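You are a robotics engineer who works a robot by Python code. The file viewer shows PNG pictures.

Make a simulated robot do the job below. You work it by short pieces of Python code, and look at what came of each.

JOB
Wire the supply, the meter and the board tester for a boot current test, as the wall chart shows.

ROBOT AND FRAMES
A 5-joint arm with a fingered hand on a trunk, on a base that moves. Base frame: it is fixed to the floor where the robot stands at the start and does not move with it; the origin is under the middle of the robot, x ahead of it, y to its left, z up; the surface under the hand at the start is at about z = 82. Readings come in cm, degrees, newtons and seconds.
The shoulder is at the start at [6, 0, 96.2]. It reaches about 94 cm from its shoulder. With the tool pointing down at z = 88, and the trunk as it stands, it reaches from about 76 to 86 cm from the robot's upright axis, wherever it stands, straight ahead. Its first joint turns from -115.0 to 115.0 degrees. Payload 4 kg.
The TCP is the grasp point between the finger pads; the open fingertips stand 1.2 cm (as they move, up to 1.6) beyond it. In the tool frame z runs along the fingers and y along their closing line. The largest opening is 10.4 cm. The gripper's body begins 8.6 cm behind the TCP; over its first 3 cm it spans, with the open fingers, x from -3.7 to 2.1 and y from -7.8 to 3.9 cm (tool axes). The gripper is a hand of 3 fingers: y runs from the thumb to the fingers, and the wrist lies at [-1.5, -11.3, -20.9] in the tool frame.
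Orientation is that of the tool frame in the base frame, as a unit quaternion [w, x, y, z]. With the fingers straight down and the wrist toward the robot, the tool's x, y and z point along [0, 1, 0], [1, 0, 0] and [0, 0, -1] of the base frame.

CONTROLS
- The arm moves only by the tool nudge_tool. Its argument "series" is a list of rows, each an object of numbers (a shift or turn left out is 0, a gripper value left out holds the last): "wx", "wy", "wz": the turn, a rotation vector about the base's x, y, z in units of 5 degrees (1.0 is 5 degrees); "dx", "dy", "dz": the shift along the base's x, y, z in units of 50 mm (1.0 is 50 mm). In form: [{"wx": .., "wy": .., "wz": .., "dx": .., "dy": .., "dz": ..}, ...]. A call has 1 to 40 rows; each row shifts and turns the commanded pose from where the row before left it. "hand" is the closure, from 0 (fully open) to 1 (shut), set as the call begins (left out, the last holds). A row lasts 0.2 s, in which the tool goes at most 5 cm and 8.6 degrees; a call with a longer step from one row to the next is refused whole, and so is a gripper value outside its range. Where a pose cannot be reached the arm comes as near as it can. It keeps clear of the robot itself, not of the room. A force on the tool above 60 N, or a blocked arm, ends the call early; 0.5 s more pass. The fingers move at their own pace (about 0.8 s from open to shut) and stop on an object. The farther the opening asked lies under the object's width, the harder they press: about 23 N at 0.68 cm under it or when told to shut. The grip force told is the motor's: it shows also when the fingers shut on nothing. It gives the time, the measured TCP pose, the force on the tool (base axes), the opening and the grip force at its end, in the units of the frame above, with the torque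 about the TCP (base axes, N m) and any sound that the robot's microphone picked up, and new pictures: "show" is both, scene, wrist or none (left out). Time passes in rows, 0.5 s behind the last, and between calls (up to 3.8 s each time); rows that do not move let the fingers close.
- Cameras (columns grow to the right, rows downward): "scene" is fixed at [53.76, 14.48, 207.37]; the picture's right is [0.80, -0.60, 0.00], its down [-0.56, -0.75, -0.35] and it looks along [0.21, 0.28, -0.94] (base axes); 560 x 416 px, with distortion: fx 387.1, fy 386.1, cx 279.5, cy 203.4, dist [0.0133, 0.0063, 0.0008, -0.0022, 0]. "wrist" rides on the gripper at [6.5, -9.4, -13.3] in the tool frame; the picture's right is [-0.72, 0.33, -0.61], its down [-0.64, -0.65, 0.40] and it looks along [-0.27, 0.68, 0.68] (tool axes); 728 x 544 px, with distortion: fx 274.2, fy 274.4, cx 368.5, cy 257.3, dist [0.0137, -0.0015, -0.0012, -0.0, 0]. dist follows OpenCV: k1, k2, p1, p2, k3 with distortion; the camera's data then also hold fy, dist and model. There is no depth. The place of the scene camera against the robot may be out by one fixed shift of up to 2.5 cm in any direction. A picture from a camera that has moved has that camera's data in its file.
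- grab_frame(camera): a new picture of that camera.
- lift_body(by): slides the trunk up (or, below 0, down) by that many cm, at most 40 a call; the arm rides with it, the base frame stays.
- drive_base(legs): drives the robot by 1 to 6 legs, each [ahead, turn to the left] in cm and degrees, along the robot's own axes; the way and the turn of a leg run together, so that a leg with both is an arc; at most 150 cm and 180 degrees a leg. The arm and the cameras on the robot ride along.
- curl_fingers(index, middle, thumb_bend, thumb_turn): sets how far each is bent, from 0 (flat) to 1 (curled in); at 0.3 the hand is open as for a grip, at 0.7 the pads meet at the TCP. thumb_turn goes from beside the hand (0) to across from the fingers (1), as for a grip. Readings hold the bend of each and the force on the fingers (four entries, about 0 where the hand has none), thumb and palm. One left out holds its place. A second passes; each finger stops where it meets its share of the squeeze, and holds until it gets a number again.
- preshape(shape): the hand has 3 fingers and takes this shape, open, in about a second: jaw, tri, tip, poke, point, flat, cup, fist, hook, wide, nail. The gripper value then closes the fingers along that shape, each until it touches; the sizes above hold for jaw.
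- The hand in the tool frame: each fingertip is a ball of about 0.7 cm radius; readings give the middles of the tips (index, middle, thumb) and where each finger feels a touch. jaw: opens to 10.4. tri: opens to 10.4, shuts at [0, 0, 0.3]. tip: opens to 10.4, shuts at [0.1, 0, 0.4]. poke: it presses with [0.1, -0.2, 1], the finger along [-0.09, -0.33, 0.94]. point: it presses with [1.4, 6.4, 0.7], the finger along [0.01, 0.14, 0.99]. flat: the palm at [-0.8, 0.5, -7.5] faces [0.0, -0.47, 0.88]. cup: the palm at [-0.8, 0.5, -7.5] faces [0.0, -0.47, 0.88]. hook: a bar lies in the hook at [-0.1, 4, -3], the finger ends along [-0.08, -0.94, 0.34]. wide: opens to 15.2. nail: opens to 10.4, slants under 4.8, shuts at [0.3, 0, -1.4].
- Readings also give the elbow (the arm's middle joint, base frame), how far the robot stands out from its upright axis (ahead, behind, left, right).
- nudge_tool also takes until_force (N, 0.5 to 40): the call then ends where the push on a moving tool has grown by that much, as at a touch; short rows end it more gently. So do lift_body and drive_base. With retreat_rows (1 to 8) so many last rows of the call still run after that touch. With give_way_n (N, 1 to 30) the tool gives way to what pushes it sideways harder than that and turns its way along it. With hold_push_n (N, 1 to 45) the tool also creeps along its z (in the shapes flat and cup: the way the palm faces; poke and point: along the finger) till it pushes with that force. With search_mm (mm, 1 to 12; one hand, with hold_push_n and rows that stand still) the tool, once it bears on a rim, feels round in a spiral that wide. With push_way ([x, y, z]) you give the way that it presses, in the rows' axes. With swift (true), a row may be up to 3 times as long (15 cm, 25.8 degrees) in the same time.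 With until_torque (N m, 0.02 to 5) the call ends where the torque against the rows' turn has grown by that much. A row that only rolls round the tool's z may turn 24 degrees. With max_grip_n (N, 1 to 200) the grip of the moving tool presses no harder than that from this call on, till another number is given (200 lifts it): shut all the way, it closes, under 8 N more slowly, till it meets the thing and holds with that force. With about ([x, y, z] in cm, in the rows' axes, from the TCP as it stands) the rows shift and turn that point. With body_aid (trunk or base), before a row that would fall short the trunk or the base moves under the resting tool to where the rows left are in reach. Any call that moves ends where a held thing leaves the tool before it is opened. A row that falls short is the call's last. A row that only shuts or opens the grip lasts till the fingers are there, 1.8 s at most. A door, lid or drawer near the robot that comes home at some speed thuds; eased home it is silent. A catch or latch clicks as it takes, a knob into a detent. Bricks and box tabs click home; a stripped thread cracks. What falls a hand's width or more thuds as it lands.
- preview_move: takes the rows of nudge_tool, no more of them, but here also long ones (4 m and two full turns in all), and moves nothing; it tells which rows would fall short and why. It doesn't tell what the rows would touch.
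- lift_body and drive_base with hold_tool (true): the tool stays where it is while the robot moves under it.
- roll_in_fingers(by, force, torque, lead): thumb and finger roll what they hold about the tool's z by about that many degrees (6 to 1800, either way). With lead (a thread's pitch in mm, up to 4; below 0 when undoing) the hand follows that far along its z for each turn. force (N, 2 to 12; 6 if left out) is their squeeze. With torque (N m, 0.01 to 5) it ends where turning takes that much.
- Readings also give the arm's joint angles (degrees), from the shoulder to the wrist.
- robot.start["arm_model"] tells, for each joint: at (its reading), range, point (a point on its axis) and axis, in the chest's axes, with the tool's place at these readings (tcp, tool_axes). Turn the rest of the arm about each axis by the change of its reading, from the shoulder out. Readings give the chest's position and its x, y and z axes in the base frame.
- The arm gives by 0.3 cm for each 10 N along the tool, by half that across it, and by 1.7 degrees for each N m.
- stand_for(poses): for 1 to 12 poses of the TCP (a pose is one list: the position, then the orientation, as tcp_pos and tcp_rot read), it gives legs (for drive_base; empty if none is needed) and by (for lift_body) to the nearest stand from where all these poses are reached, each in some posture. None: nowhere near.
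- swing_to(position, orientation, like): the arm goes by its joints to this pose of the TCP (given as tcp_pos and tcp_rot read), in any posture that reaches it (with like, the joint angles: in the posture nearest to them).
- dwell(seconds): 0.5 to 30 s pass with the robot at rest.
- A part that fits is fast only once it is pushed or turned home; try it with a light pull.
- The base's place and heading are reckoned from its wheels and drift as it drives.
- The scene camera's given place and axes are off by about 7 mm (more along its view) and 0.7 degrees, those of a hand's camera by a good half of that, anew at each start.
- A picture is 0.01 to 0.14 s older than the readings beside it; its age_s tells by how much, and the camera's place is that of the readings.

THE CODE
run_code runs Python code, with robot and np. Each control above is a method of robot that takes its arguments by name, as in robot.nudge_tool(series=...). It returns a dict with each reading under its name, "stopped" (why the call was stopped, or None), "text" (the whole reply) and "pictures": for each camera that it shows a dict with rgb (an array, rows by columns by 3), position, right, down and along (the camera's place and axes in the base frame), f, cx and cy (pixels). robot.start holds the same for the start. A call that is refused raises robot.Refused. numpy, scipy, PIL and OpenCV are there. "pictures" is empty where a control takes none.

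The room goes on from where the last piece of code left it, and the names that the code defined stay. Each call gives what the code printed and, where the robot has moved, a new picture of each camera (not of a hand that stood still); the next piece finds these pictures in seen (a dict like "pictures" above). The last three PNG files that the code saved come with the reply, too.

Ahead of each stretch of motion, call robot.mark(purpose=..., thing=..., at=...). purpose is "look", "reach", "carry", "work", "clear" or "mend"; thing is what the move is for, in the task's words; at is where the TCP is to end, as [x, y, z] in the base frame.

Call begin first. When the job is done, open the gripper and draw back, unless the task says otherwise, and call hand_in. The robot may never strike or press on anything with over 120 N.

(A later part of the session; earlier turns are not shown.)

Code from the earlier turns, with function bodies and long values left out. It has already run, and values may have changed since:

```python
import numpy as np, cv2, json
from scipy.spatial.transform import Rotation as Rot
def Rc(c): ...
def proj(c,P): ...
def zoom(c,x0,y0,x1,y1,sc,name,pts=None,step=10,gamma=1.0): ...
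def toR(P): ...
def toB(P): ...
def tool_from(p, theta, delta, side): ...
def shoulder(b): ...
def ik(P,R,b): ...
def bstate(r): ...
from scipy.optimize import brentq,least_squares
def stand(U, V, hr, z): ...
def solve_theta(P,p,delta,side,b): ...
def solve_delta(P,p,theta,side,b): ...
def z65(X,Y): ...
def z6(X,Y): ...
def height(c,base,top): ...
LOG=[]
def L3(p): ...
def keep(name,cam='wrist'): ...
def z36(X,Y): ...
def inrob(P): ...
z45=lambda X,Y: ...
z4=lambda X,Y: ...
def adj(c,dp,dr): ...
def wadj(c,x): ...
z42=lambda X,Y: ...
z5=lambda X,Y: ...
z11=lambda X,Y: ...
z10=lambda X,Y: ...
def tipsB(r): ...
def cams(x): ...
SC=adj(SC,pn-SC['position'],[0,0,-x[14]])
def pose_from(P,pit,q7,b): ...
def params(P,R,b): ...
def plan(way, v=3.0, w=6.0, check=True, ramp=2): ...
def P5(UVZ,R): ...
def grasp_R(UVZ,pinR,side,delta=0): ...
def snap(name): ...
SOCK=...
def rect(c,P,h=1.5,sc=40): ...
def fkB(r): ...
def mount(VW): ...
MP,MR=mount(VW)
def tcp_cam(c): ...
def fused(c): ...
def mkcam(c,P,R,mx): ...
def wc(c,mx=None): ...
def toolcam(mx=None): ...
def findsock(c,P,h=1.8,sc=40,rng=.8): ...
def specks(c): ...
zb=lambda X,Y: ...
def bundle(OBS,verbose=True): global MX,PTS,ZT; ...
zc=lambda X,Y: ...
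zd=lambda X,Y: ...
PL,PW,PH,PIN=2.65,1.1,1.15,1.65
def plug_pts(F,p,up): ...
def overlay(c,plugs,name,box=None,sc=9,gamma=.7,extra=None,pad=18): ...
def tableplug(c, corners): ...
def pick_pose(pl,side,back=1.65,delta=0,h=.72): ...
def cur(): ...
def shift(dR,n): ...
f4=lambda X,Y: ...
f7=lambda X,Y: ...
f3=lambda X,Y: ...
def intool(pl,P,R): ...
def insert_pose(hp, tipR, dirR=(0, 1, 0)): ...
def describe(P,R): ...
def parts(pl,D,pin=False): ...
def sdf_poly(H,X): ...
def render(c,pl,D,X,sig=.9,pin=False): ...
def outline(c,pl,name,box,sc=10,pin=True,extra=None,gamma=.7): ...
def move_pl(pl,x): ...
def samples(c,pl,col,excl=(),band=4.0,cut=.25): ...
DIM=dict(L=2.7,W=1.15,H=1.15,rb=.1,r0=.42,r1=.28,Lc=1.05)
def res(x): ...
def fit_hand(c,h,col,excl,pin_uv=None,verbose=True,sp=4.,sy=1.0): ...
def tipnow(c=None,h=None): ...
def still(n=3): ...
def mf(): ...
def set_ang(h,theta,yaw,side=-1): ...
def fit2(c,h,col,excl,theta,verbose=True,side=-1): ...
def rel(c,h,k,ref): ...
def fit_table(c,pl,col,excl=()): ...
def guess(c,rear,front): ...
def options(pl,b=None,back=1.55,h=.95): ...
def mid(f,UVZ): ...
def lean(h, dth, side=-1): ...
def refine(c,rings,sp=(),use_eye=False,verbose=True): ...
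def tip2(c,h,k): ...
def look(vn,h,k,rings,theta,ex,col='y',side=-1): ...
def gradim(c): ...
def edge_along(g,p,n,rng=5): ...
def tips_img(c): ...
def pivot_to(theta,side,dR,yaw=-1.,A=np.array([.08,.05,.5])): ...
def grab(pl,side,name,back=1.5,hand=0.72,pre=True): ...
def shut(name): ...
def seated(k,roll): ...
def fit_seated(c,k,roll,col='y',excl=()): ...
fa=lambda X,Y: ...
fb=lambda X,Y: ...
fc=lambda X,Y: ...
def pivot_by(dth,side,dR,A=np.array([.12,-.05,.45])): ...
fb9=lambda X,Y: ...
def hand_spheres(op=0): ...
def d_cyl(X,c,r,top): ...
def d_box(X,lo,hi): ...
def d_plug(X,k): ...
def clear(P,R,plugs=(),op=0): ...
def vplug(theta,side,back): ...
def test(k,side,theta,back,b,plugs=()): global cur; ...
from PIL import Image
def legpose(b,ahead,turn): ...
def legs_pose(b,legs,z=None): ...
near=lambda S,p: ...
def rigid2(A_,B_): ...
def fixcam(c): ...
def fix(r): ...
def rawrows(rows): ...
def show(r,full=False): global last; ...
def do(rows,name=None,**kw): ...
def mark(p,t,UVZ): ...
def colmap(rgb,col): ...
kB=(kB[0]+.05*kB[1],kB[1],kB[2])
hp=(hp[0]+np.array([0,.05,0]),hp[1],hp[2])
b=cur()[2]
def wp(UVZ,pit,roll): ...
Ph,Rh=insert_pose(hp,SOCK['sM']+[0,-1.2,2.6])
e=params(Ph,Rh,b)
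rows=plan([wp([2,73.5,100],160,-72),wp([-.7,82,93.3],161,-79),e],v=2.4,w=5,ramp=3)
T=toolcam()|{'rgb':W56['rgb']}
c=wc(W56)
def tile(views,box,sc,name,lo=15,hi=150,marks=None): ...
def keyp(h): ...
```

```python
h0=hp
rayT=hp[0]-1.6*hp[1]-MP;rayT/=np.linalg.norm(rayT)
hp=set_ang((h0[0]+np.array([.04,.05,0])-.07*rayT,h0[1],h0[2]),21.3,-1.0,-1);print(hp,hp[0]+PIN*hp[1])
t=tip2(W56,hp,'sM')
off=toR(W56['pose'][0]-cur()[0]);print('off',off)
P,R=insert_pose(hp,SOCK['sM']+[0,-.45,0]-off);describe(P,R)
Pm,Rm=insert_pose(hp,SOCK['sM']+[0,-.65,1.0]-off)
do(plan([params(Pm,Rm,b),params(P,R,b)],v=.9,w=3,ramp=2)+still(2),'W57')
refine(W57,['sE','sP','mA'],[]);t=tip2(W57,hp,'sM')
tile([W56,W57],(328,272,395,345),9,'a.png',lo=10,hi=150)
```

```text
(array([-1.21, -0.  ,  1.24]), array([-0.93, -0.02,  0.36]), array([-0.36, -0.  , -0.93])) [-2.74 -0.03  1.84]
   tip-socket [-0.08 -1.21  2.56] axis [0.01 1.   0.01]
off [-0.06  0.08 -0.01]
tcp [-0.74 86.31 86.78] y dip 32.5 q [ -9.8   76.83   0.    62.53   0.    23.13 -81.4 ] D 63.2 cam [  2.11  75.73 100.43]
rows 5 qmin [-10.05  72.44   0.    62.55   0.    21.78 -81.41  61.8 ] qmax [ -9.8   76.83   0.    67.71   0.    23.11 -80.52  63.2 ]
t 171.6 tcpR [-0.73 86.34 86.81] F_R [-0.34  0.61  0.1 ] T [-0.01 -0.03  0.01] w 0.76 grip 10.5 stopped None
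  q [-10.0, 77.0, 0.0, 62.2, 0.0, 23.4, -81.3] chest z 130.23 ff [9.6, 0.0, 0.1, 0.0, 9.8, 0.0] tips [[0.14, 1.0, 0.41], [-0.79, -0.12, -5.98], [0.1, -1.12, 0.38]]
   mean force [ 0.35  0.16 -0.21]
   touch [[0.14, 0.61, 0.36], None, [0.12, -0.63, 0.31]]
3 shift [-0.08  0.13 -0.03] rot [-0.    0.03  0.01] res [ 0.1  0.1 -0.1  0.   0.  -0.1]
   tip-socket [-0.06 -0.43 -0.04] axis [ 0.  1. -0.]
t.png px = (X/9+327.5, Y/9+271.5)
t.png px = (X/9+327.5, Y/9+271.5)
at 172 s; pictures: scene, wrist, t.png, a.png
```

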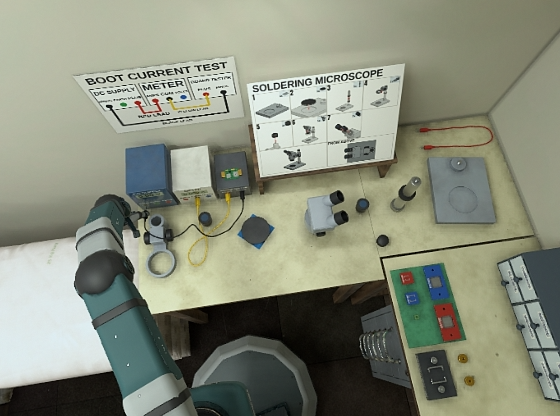

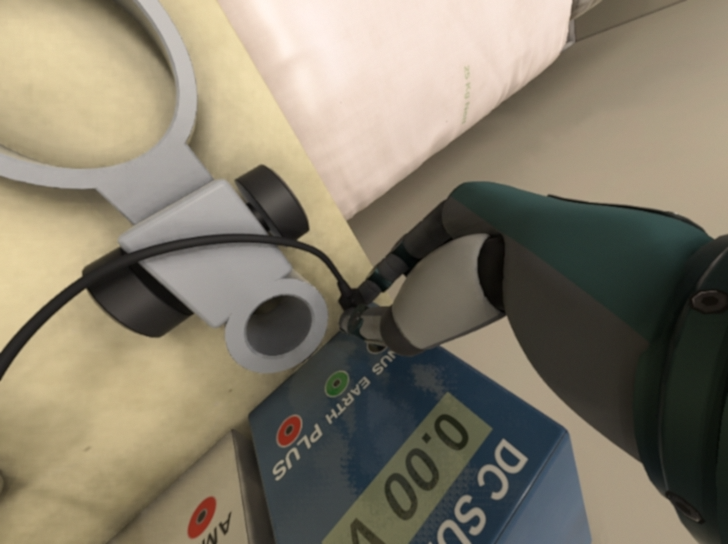

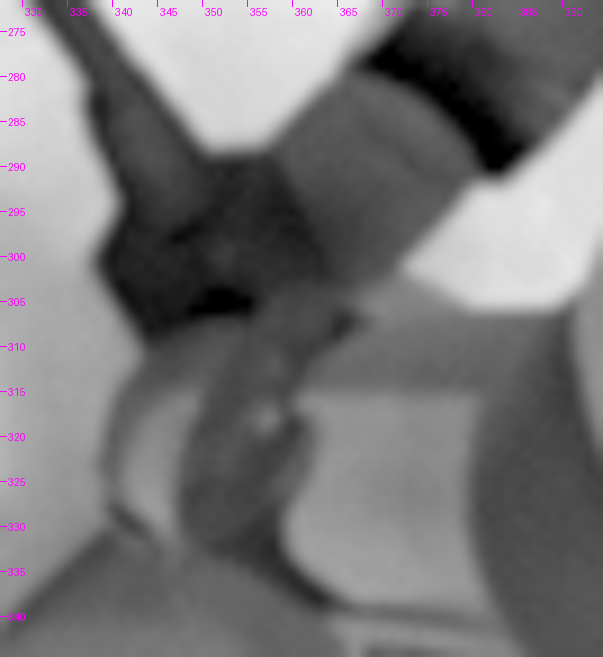

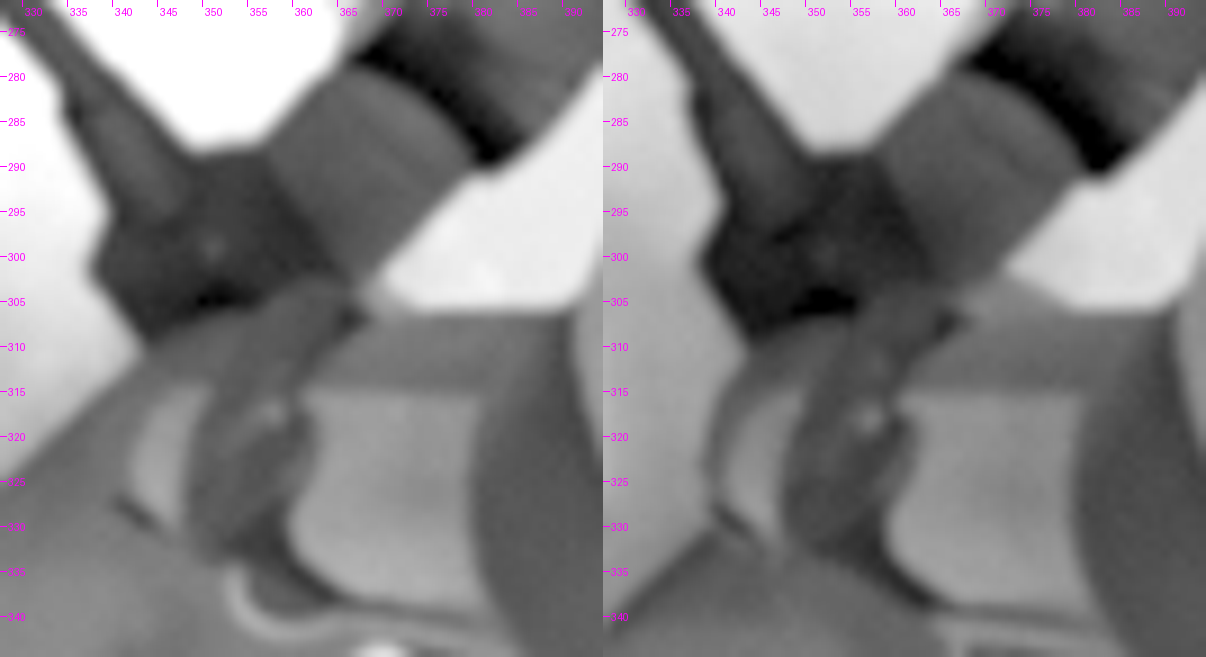

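```python
from scipy.ndimage import map_coordinates
def silh(v,segs,n=8,L=4.5):
    g=np.asarray(v['rgb']).astype(float).mean(2);g=(g/255)**1.0;out=[]
    for a,b_,sg in segs:
        a,b_=np.array(a,float),np.array(b_,float);d=(b_-a)/np.linalg.norm(b_-a);nn=sg*np.array([d[1],-d[0]])
        for t in np.linspace(0,1,n):
            p=a+(b_-a)*t;ss=np.linspace(-2.5,L,71);y=map_coordinates(g,[p[1]+ss*nn[1],p[0]+ss*nn[0]],order=3)
            lo,hi=y[:25].min(),y[-15:].mean();i=np.where(y<(lo+hi)/2)[0][-1];f=((lo+hi)/2-y[i])/(y[min(i+1,70)]-y[i]+1e-9);out.append(p+(ss[i]+f*.1)*nn)
    return np.array(out)
E56=silh(W56,[((335,285.5),(339,293),-1),((338.2,303),(341.5,307.5),-1),((341,281),(347,287),1),((351,288.2),(354.5,287.8),1),((339.3,297),(338,299.5),-1)],n=6,L=3.5)
E57=silh(W57,[((337.4,284.5),(340.3,292),-1),((338.8,302.5),(342,307.5),-1),((343,280.5),(348.5,286.8),1),((352,288.4),(355.5,288),1),((340.2,296),(338.8,298.8),-1)],n=6,L=3.5)
def fitE(E,h,dpin,D=DIM,verbose=True):
    # pivot about the pinch point, which has moved by dpin
    A=h[0]-1.6*h[1]+.25*h[2];l=np.cross(h[2],h[1]);l*=np.sign(l[1]);Tc=toolcam()
    def mk(x):
        R=Rot.from_rotvec(np.radians(x[0]*l+x[1]*h[2]+x[2]*h[1])).as_matrix();return (A+dpin+x[3:6]+R@(h[0]-A),R@h[1],R@h[2])
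    f=lambda x:np.r_[(render(Tc,mk(x),D,E)[1]-x[6])/.3,x[2]/3,x[3:6]/.03,x[6]/1.]
    sol=least_squares(f,np.zeros(7),x_scale=[2,2,2,.1,.1,.1,1]);g=mk(sol.x)
    if verbose: print('x',np.round(sol.x,2),'cost %.1f'%sol.cost,'theta %.1f yaw %.1f'%(np.degrees(np.arcsin(g[1][2])),np.degrees(np.arcsin(g[1][1]))),'tip',g[0]+PIN*g[1])
    return g
g56=fitE(E56,hp,np.zeros(3));g57=fitE(E57,hp,np.array([.02,-.04,.02]))
outline(toolcam()|{'rgb':W57['rgb']},g57,'a.png',(325,270,385,345),sc=12,extra=E57)
outline(toolcam()|{'rgb':W56['rgb']},g56,'b.png',(325,270,385,345),sc=12,extra=E56)
tip2(W57,g57,'sM');tip2(W57,g56,'sM')
```

```text
x [ 4.48  5.57 -4.59 -0.    0.03 -0.02 -0.26] cost 6.4 theta 25.9 yaw 4.4 tip [-2.61  0.28  2.05]
x [ 9.58  4.19 -4.19 -0.03  0.03 -0.04 -0.27] cost 7.8 theta 31.0 yaw 2.9 tip [-2.47  0.16  2.3 ]
a.png px = (X/12+324.5, Y/12+269.5)
b.png px = (X/12+324.5, Y/12+269.5)
   tip-socket [ 0.07 -0.53 -0.58] axis [ 0.03  0.98 -0.18]
   tip-socket [-0.19 -0.49 -0.41] axis [-0.04  0.99 -0.12]
at 172 s; pictures: a.png, b.png
```

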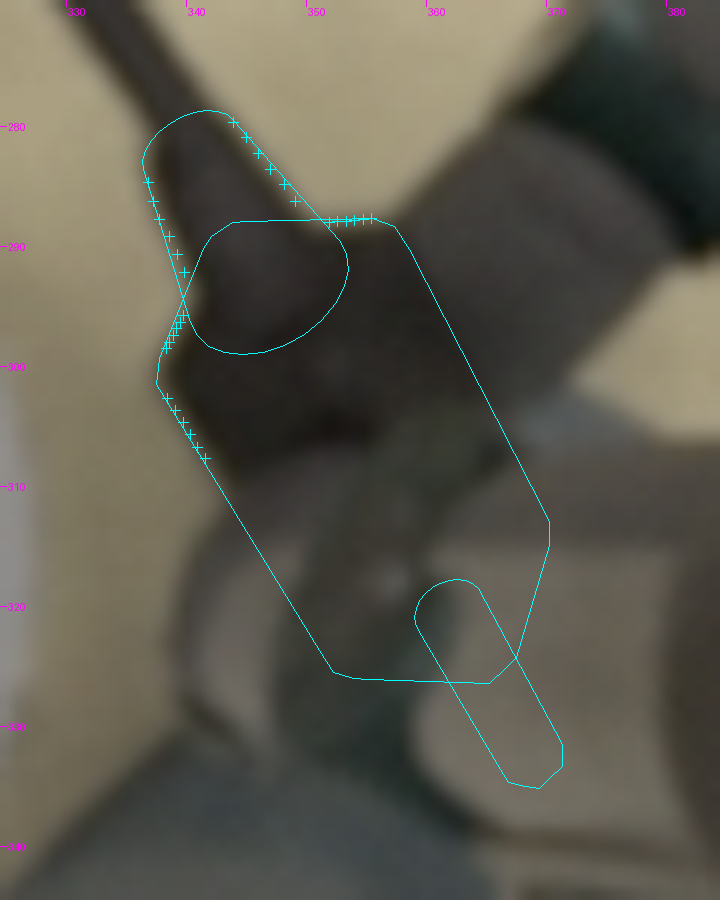

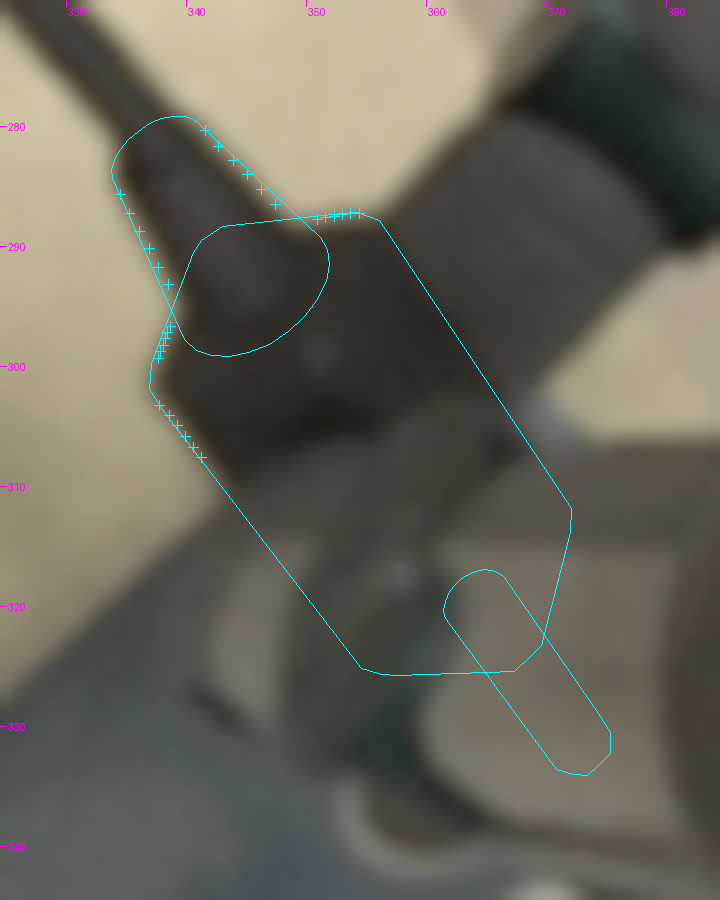

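```python
dt=(g57[0]+PIN*g57[1])-(g56[0]+PIN*g56[1])
def apply_diff(h,ga,gb):
    p=h[1]+gb[1]-ga[1];p/=np.linalg.norm(p);tip=h[0]+PIN*h[1]+(gb[0]+PIN*gb[1])-(ga[0]+PIN*ga[1]);u=h[2]-p*(h[2]@p);return (tip-PIN*p,p,u/np.linalg.norm(u))
hp56=hp;hp=apply_diff(hp56,g56,g57);t=tip2(W57,hp,'sM')
mark('work','second plug of the black lead into supply MINUS',toR(cur()[0])+[-.2,2.05,.2])
do(shift([-t[0],.08,-t[2]],2)+still(2),'W58')
refine(W58,['sE','sP','mA'],[])
segs57=[((337.4,284.5),(340.3,292),-1),((338.8,302.5),(342,307.5),-1),((343,280.5),(348.5,286.8),1),((352,288.4),(355.5,288),1),((340.2,296),(338.8,298.8),-1)]
E58=silh(W58,segs57,n=6,L=3.5);print(np.round((E58-E57).reshape(5,6,2).mean(1),2))
g58=fitE(E58,hp56,np.array([.02,-.04,.02]));hp=apply_diff(hp56,g56,g58);t=tip2(W58,hp,'sM')
tile([W57,W58],(328,272,395,360),8,'a.png',lo=10,hi=150)
```

```text
tip-socket [ 0.2  -0.47 -0.21] axis [ 0.07  1.   -0.06]
t 172.8 tcpR [-1.   86.46 87.07] F_R [-0.87  1.12  0.6 ] T [-0.    0.01  0.01] w 0.76 grip 10.4 stopped None
  q [-10.2, 77.0, 0.0, 61.7, 0.0, 23.9, -81.2] chest z 130.23 ff [10.2, 0.1, 0.0, 0.0, 10.1, 0.0] tips [[0.14, 1.0, 0.41], [-0.79, -0.12, -5.98], [0.0, -1.13, 0.31]]
   mean force [ 0.06 -0.07  0.09]
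   touch [[0.13, 0.54, 0.37], None, [0.06, -0.62, 0.25]]
3 shift [-0.04  0.11 -0.02] rot [-0.    0.02  0.01] res [ 0.   0.1 -0.  -0.   0.  -0.1]
[[ 0.06 -0.02]
 [ 0.22 -0.14]
 [-0.49  0.42]
 [ 0.11  0.94]
 [ 1.37  0.68]]
x [ 9.01  6.28 -6.39 -0.1   0.03 -0.07 -0.28] cost 16.5 theta 30.5 yaw 4.8 tip [-2.55  0.26  2.25]
   tip-socket [-0.15 -0.29  0.04] axis [ 0.04  1.   -0.07]
t.png px = (X/8+327.5, Y/8+271.5)
t.png px = (X/8+327.5, Y/8+271.5)
at 173 s; pictures: scene, wrist, t.png, a.png
```

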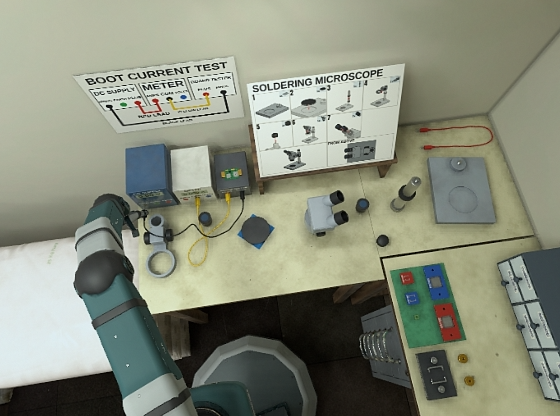

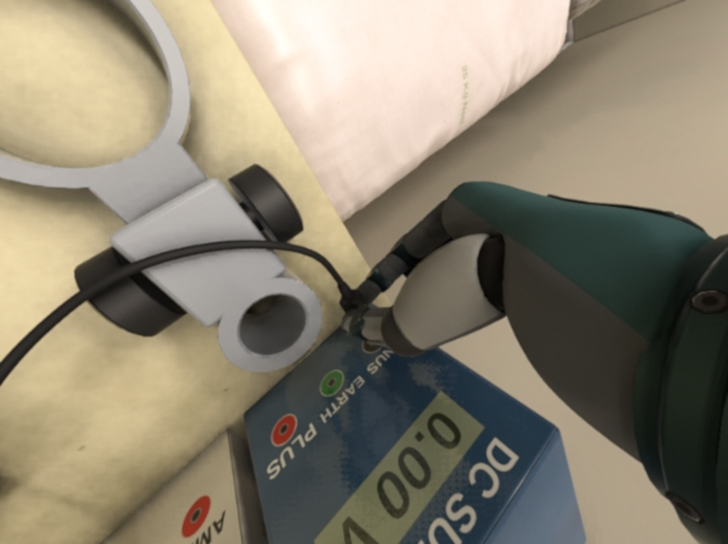

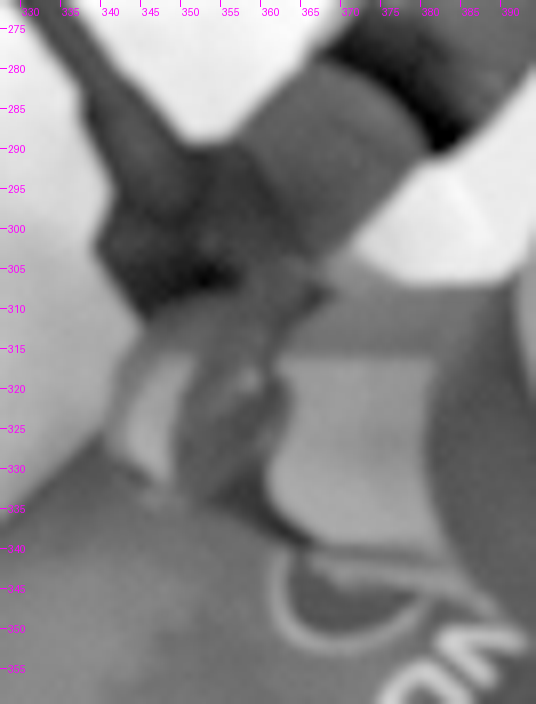

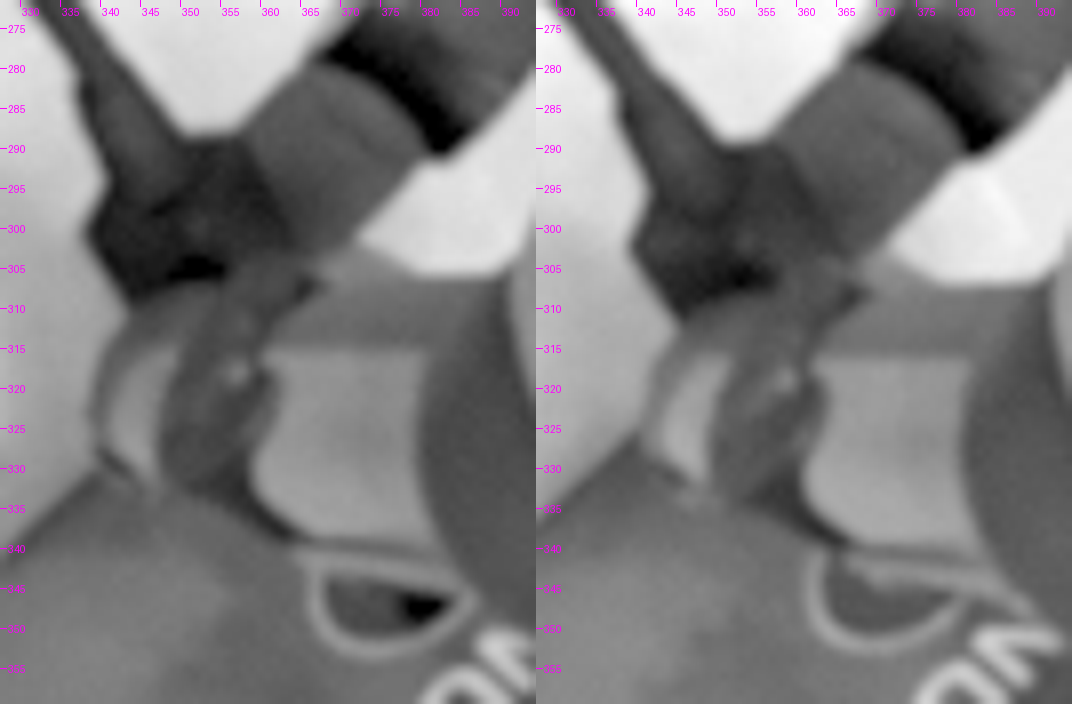

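```python
do(shift([.1,.12,-.02],1)+shift([0,.8,0],6),'W59',until_force=3.5)
refine(W59,['sE','sP','mA'],[]);t=tip2(W59,hp,'sM')
tile([W58,W59],(328,272,395,360),8,'a.png',lo=10,hi=150)
```

```text
t 175.0 tcpR [-0.89 87.2  87.03] F_R [ 0.86 -2.51  1.2 ] T [ 0.   -0.07  0.  ] w 0.71 grip 16.8 stopped None
  q [-9.8, 78.1, 0.0, 59.1, 0.0, 25.5, -81.5] chest z 130.24 ff [10.1, 0.1, 0.0, 0.0, 10.9, 0.0] tips [[0.08, 1.12, 0.37], [-0.79, -0.12, -5.98], [0.11, -1.06, 0.23]]
   touch [[0.17, 0.59, 0.39], None, [0.14, -0.58, 0.36]]
3 shift [-0.02  0.12  0.02] rot [0.   0.   0.02] res [ 0.   0.1 -0.1 -0.   0.1  0. ]
   tip-socket [-0.03  0.44  0.08] axis [ 0.04  1.   -0.07]
t.png px = (X/8+327.5, Y/8+271.5)
t.png px = (X/8+327.5, Y/8+271.5)
at 175 s; pictures: scene, wrist, t.png, a.png
```

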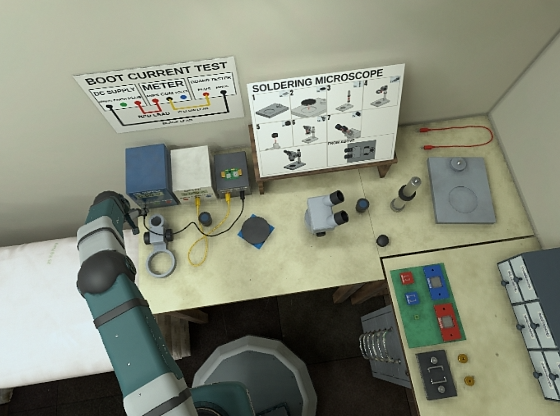

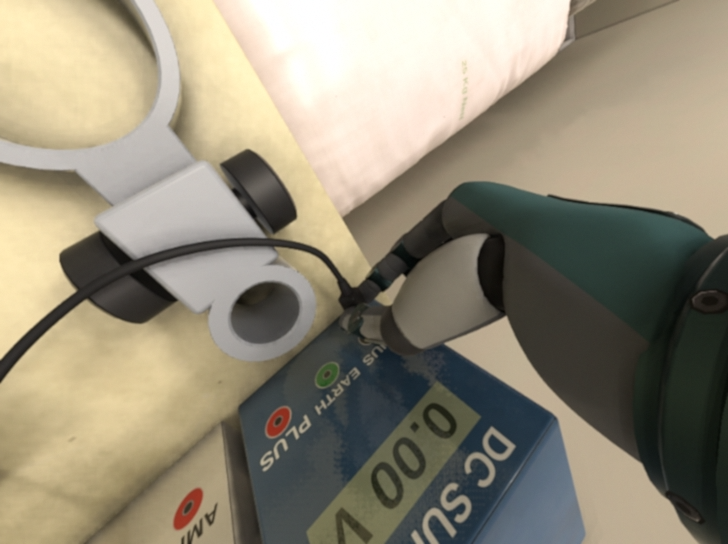

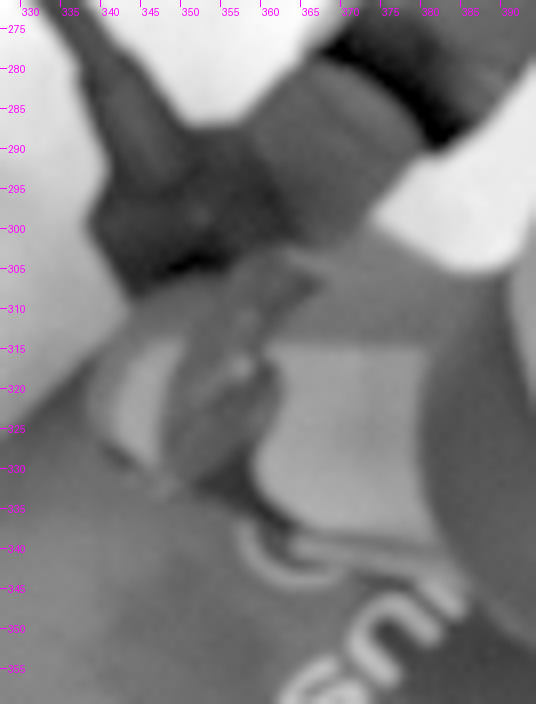

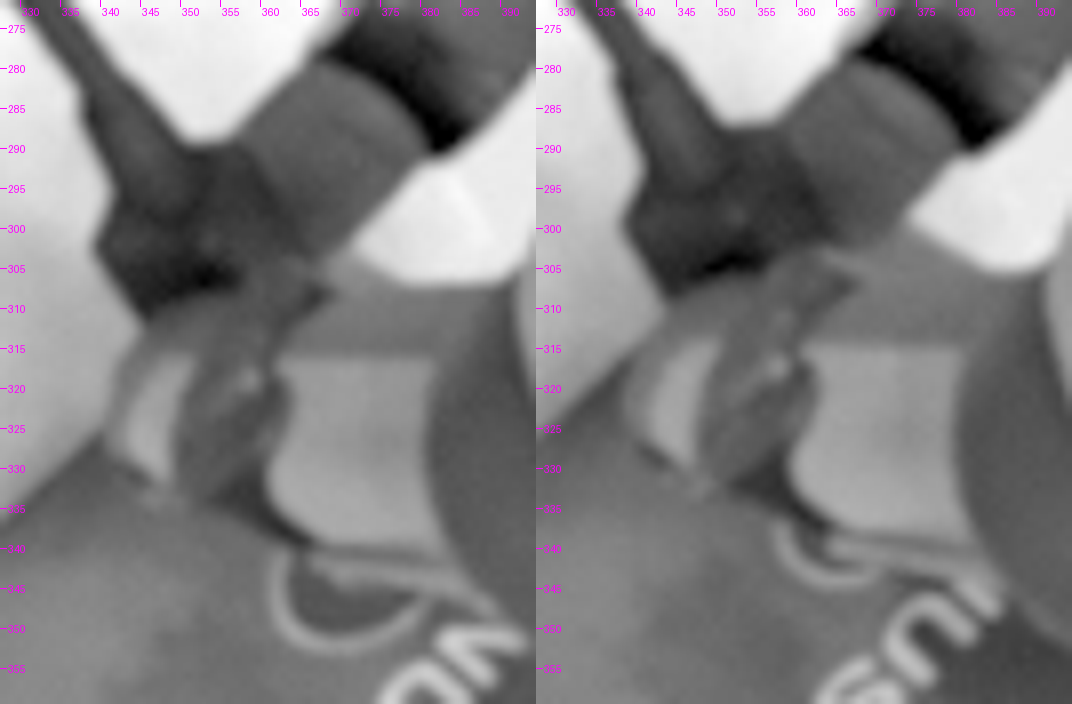

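```python
do(shift([0,1.55,-.08],10),'W60',until_force=11)
refine(W60,['sE','sP'],[]);t=tip2(W60,hp,'sM')
tile([W59,W60],(328,272,395,360),8,'a.png',lo=10,hi=150)
```

```text
t 177.4 tcpR [-0.79 87.95 86.78] F_R [ 0.17 -3.7   0.5 ] T [0.02 0.   0.  ] w 0.69 grip 23.4 stopped stopped in row 9: the force on the tool changed by as much as was asked; the commanded pose now lies on the row's line, as far along as the tool got
  q [-9.5, 79.8, 0.0, 55.6, 0.0, 27.7, -81.9] chest z 130.23 ff [22.6, 0.0, 0.0, 0.0, 23.0, 0.1] tips [[0.06, 0.89, 0.41], [-0.79, -0.12, -5.98], [0.15, -1.06, 0.28]]
   touch [[0.0, 0.61, 0.33], None, [0.2, -0.47, 0.31]]
   stopped in row 9 the force on the tool changed by as much as was asked; the commanded pose now lies on the row's line, as far along as the tool got
2 shift [-0.02  0.06  0.05] rot [0. 0. 0.] res [ 0.1  0.1 -0.  -0. ]
   tip-socket [ 0.12  1.14 -0.14] axis [ 0.04  1.   -0.08]
t.png px = (X/8+327.5, Y/8+271.5)
t.png px = (X/8+327.5, Y/8+271.5)
at 177 s; pictures: scene, wrist, t.png, a.png
```

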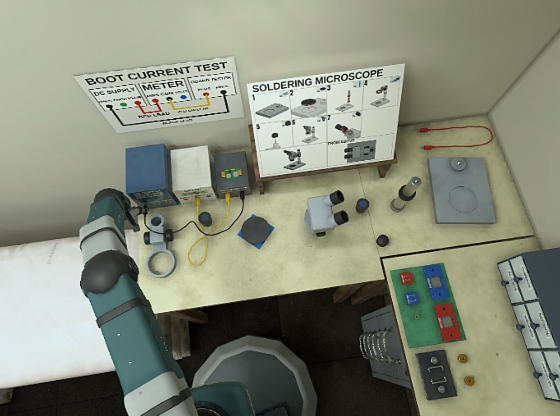

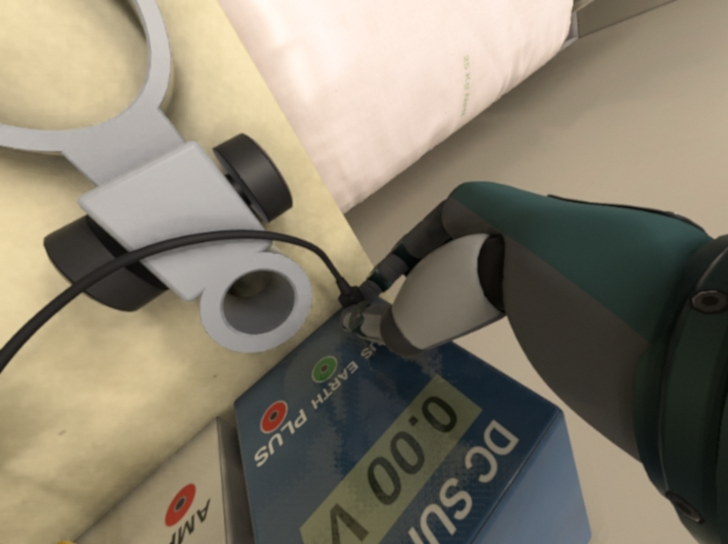

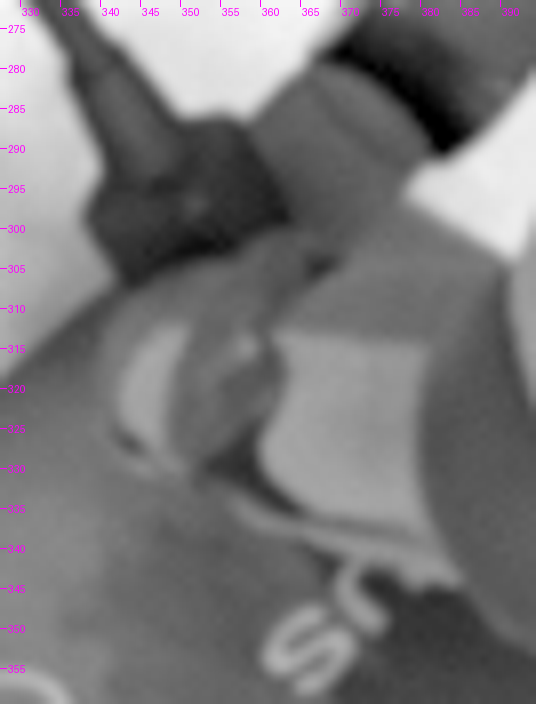

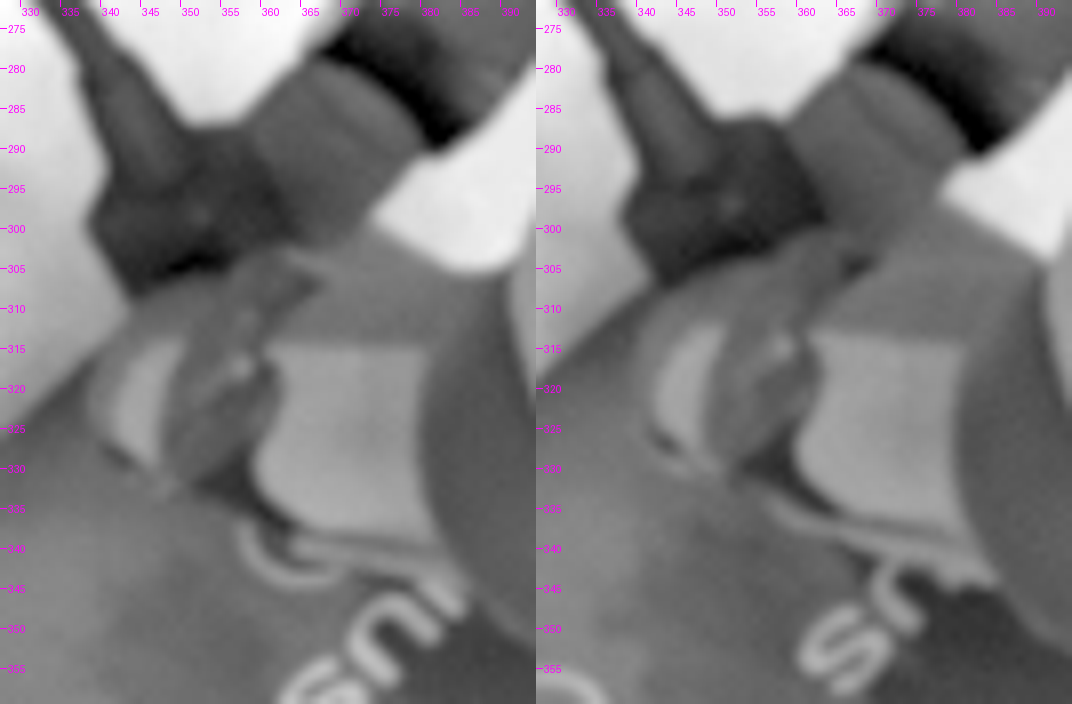

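```python
do(shift([0,1.3,0],8)+still(2),'W61',until_force=15)
refine(W61,['sE','sP'],[]);t=tip2(W61,hp,'sM')
```

```text
t 179.5 tcpR [-0.71 88.64 86.87] F_R [ -1.06 -13.41  -2.1 ] T [-0.03  0.01  0.03] w 0.68 grip 23.2 stopped None
  q [-9.2, 81.2, 0.0, 52.5, 0.0, 29.5, -82.1] chest z 130.3 ff [24.1, 0.0, 0.1, 0.0, 22.0, 0.0] tips [[0.06, 0.89, 0.41], [-0.79, -0.12, -5.98], [0.15, -1.06, 0.28]]
   mean force [ -1.21 -14.03  -1.25]
   touch [[0.13, 0.71, 0.37], None, [0.14, -0.47, 0.29]]
   heard snap
2 shift [-0.06  0.03 -0.03] rot [-0.    0.01 -0.  ] res [ 0.   0.1  0.  -0.1]
   tip-socket [ 0.15  1.8  -0.11] axis [ 0.04  1.   -0.08]
at 180 s; pictures: scene, wrist
```

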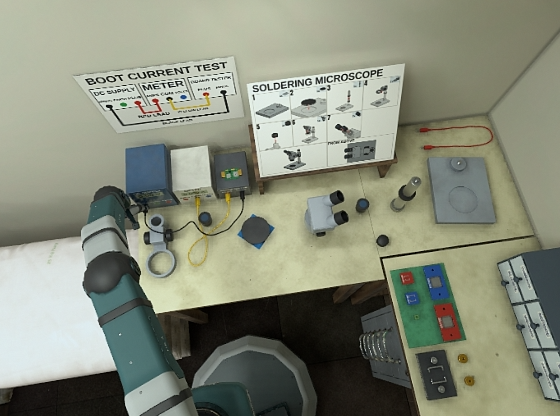

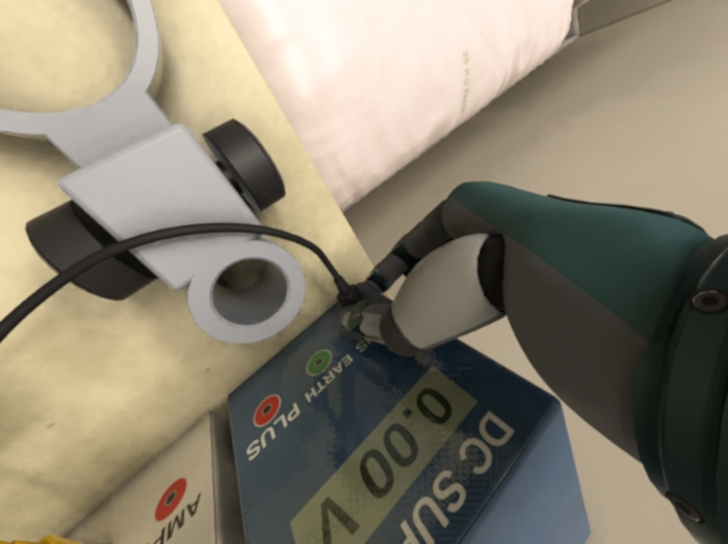

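```python
do(shift([.03,-.9,.03],4)+still(3),'W62')
refine(W62,['sE','sP'],[]);t=tip2(W62,hp,'sM')
```

```text
t 181.0 tcpR [-0.74 88.33 86.88] F_R [ 2.47 -2.5  -1.8 ] T [ 0.   -0.03 -0.03] w 0.62 grip 23.4 stopped None
  q [-9.4, 80.3, 0.0, 54.6, 0.0, 27.9, -81.9] chest z 130.28 ff [20.9, 0.1, 0.0, 0.0, 21.4, 0.0] tips [[0.06, 0.89, 0.41], [-0.79, -0.12, -5.98], [0.13, -1.04, 0.23]]
   mean force [ 1.96 -2.3  -1.95]
   touch [[0.03, 0.59, 0.4], None, [0.12, -0.57, 0.35]]
2 shift [-0.1   0.12  0.  ] rot [0.   0.01 0.  ] res [ 0.   0.1  0.  -0.1]
   tip-socket [ 0.15  1.64 -0.11] axis [ 0.04  1.   -0.07]
at 181 s; pictures: scene, wrist
```

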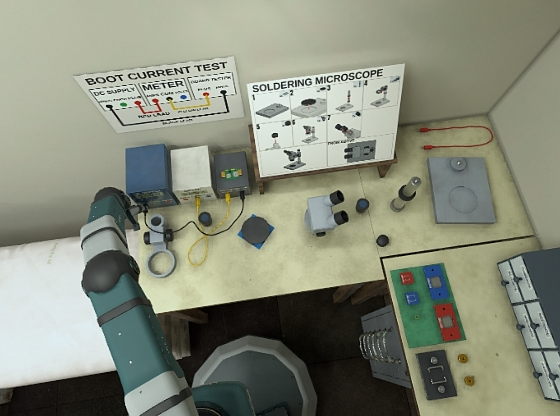

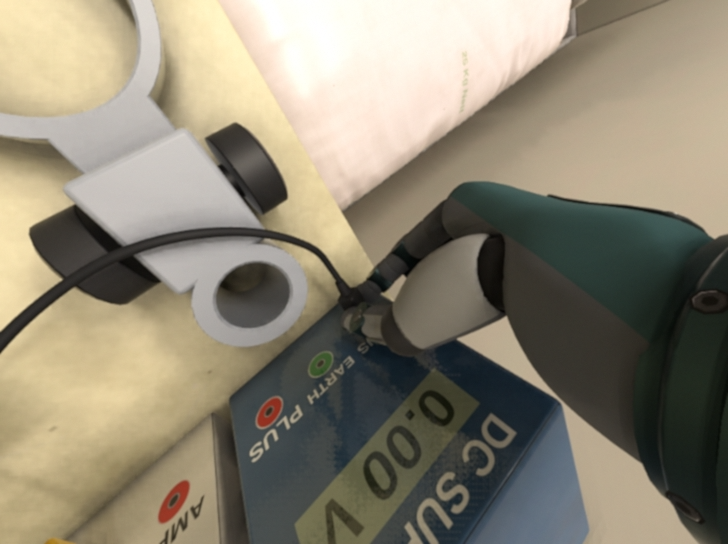

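```python
do(shift([.05,-.28,-.05],2)+still(3),'W63')
refine(W63,['sE','sP'],[]);t=tip2(W63,hp,'sM')
```

```text
t 182.1 tcpR [-0.72 88.35 86.86] F_R [ 1.9   2.93 -2.6 ] T [ 0.05  0.02 -0.01] w 0.65 grip 23.1 stopped None
  q [-9.4, 79.9, 0.0, 55.5, 0.0, 27.2, -81.9] chest z 130.28 ff [21.3, 0.1, 0.0, 0.0, 20.8, 0.1] tips [[0.06, 0.89, 0.41], [-0.79, -0.12, -5.98], [0.04, -0.95, 0.21]]
   mean force [ 1.22  2.1  -1.99]
   touch [[0.12, 0.76, 0.45], None, [-0.08, -0.44, 0.3]]
2 shift [-0.04  0.05  0.02] rot [ 0.    0.01 -0.01] res [ 0.1  0.2 -0.1 -0.1]
   tip-socket [ 0.18  1.53 -0.07] axis [ 0.04  1.   -0.07]
at 182 s; pictures: scene, wrist
```

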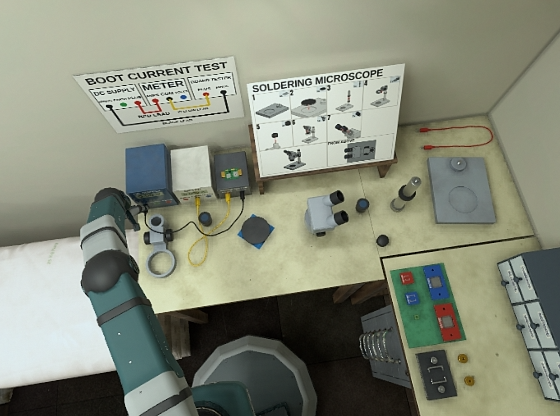

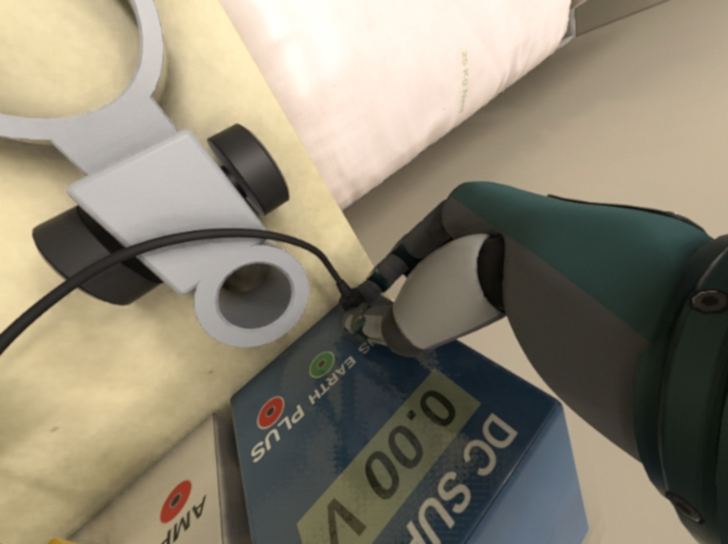

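```python
P,R=W63['pose']
for op in(.5,.8,1.25): print(op,[clear(P-d*R[:,2],R,op=op) for d in(0,1,2)])
for r_ in LOG:
    if r_['grip_force']<3 and r_.get('shape')=='tip': print(r_['time_s'],r_['gripper_width'],r_['fingertips'],end=' | ')
```

```text
0.5 [{'panel': (0.82, 't')}, {'panel': (1.18, 't')}, {}]
0.8 [{'panel': (0.81, 't')}, {'panel': (1.18, 't')}, {}]
1.25 [{'panel': (0.8, 't')}, {'panel': (1.17, 't')}, {}]
14.3 9.1 [[0.09, 5.79, 0.19], [-0.97, -0.23, -4.46], [0.06, -5.93, 0.14]] | 16.2 2.58 [[0.11, 1.12, 0.19], [-0.92, -0.4, -4.9], [0.14, -1.64, 0.11]] | 17.9 2.99 [[0.01, 2.19, 0.4], [-0.92, -0.32, -4.63], [0.04, -2.22, 0.31]] | 19.6 1.68 [[0.07, 1.37, 0.22], [-0.88, -0.48, -5.41], [-0.09, -1.28, 0.16]] | 49.5 3.15 [[0.0, 2.19, 0.52], [-0.86, -0.39, -4.63], [-0.03, -2.33, 0.36]] | 53.4 3.15 [[0.0, 2.19, 0.52], [-0.86, -0.39, -4.63], [-0.03, -2.33, 0.36]] | 56.0 9.85 [[0.02, 5.79, 0.12], [-0.86, -0.39, -4.63], [0.0, -5.89, 0.17]] | 58.1 5.52 [[0.09, 3.63, 0.48], [-0.86, -0.39, -4.63], [-0.05, -3.57, 0.33]] | 60.0 4.63 [[0.0, 3.01, 0.4], [-0.86, -0.39, -4.63], [0.0, -3.14, 0.27]] | 62.0 2.74 [[-0.03, 2.14, 0.38], [-0.87, -0.46, -4.73], [-0.03, -2.19, 0.31]] | 62.9 0.87 [[0.13, 1.34, 0.38], [-0.87, -0.46, -4.73], [0.0, -1.15, 0.31]] | 101.3 3.02 [[-0.07, 2.2, 0.4], [-0.95, -0.28, -4.74], [-0.03, -2.21, 0.36]] | 105.1 3.02 [[-0.07, 2.2, 0.4], [-0.95, -0.28, -4.74], [-0.03, -2.21, 0.36]] | 106.5 3.02 [[-0.07, 2.2, 0.4], [-0.95, -0.28, -4.74], [-0.03, -2.21, 0.36]] | 108.1 3.05 [[-0.07, 2.2, 0.4], [-0.95, -0.28, -4.74], [-0.03, -2.21, 0.36]] | 132.2 3.11 [[0.0, 2.24, 0.41], [-0.89, -0.42, -4.84], [0.03, -2.35, 0.3]] | 147.5 3.11 [[0.0, 2.24, 0.41], [-0.89, -0.42, -4.84], [0.03, -2.35, 0.3]] | 150.6 3.11 [[0.0, 2.24, 0.41], [-0.89, -0.42, -4.84], [0.03, -2.35, 0.3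]] | 151.9 3.11 [[0.0, 2.24, 0.41], [-0.89, -0.42, -4.84], [0.03, -2.35, 0.3]] | 153.5 3.11 [[0.0, 2.24, 0.41], [-0.89, -0.42, -4.84], [-0.03, -2.15, 0.24]] |
at 182 s; pictures: none, as the robot has not moved
```

```python
mark('clear','second plug of the black lead',[3,74,106])
P,R,b=cur()
do(still(2)+shift(toR(-2.2*R[:,2]),3),hand=0.72)
p0=params(*cur())
rows=plan([wp([-.8,84.5,93],162,-80),wp([1,79,101],158,-55),wp([5,72,110],150,-35)],v=3,w=7,ramp=2)
do(rows,'W64')
sc1=dict(SC);sc1['rgb']=robot.grab_frame(camera='scene')['pictures']['scene']['rgb']
zoom(sc1,160,280,420,416,5,'a.png',gamma=.55)
zoom(sc1,120,140,300,290,6,'b.png',gamma=.8)
```

```text
t 184.3 tcpR [-1.75 87.17 88.68] F_R [0.26 0.15 0.5 ] T [-0.04 -0.01  0.  ] w 3.12 grip 0.0 stopped None
  q [-10.5, 76.2, 0.0, 60.1, 0.0, 26.3, -80.9] chest z 130.28 ff [0.0, 0.0, 0.1, 0.1, 0.0, 0.0] tips [[0.04, 2.22, 0.38], [-0.91, -0.38, -4.68], [-0.04, -2.33, 0.35]]
rows 12 qmin [-10.57  25.38   0.    63.25   0.     4.59 -80.93  41.18] qmax [ -7.07  73.98   0.   120.03   0.    25.27 -35.01  63.02]
t 187.2 tcpR [  4.55  72.01 110.01] F_R [ 0.5  -0.87  0.3 ] T [-0.03  0.02  0.  ] w 3.09 grip 0.1 stopped None
  q [-7.5, 25.4, 0.0, 119.8, 0.0, 4.7, -34.6] chest z 130.28 ff [0.0, 0.1, 0.0, 0.0, 0.0, 0.0] tips [[0.04, 2.22, 0.38], [-0.91, -0.38, -4.68], [-0.04, -2.33, 0.35]]
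a.png px = (X/5+159.5, Y/5+279.5)
b.png px = (X/6+119.5, Y/6+139.5)
at 187 s; pictures: scene, wrist, a.png, b.png
```

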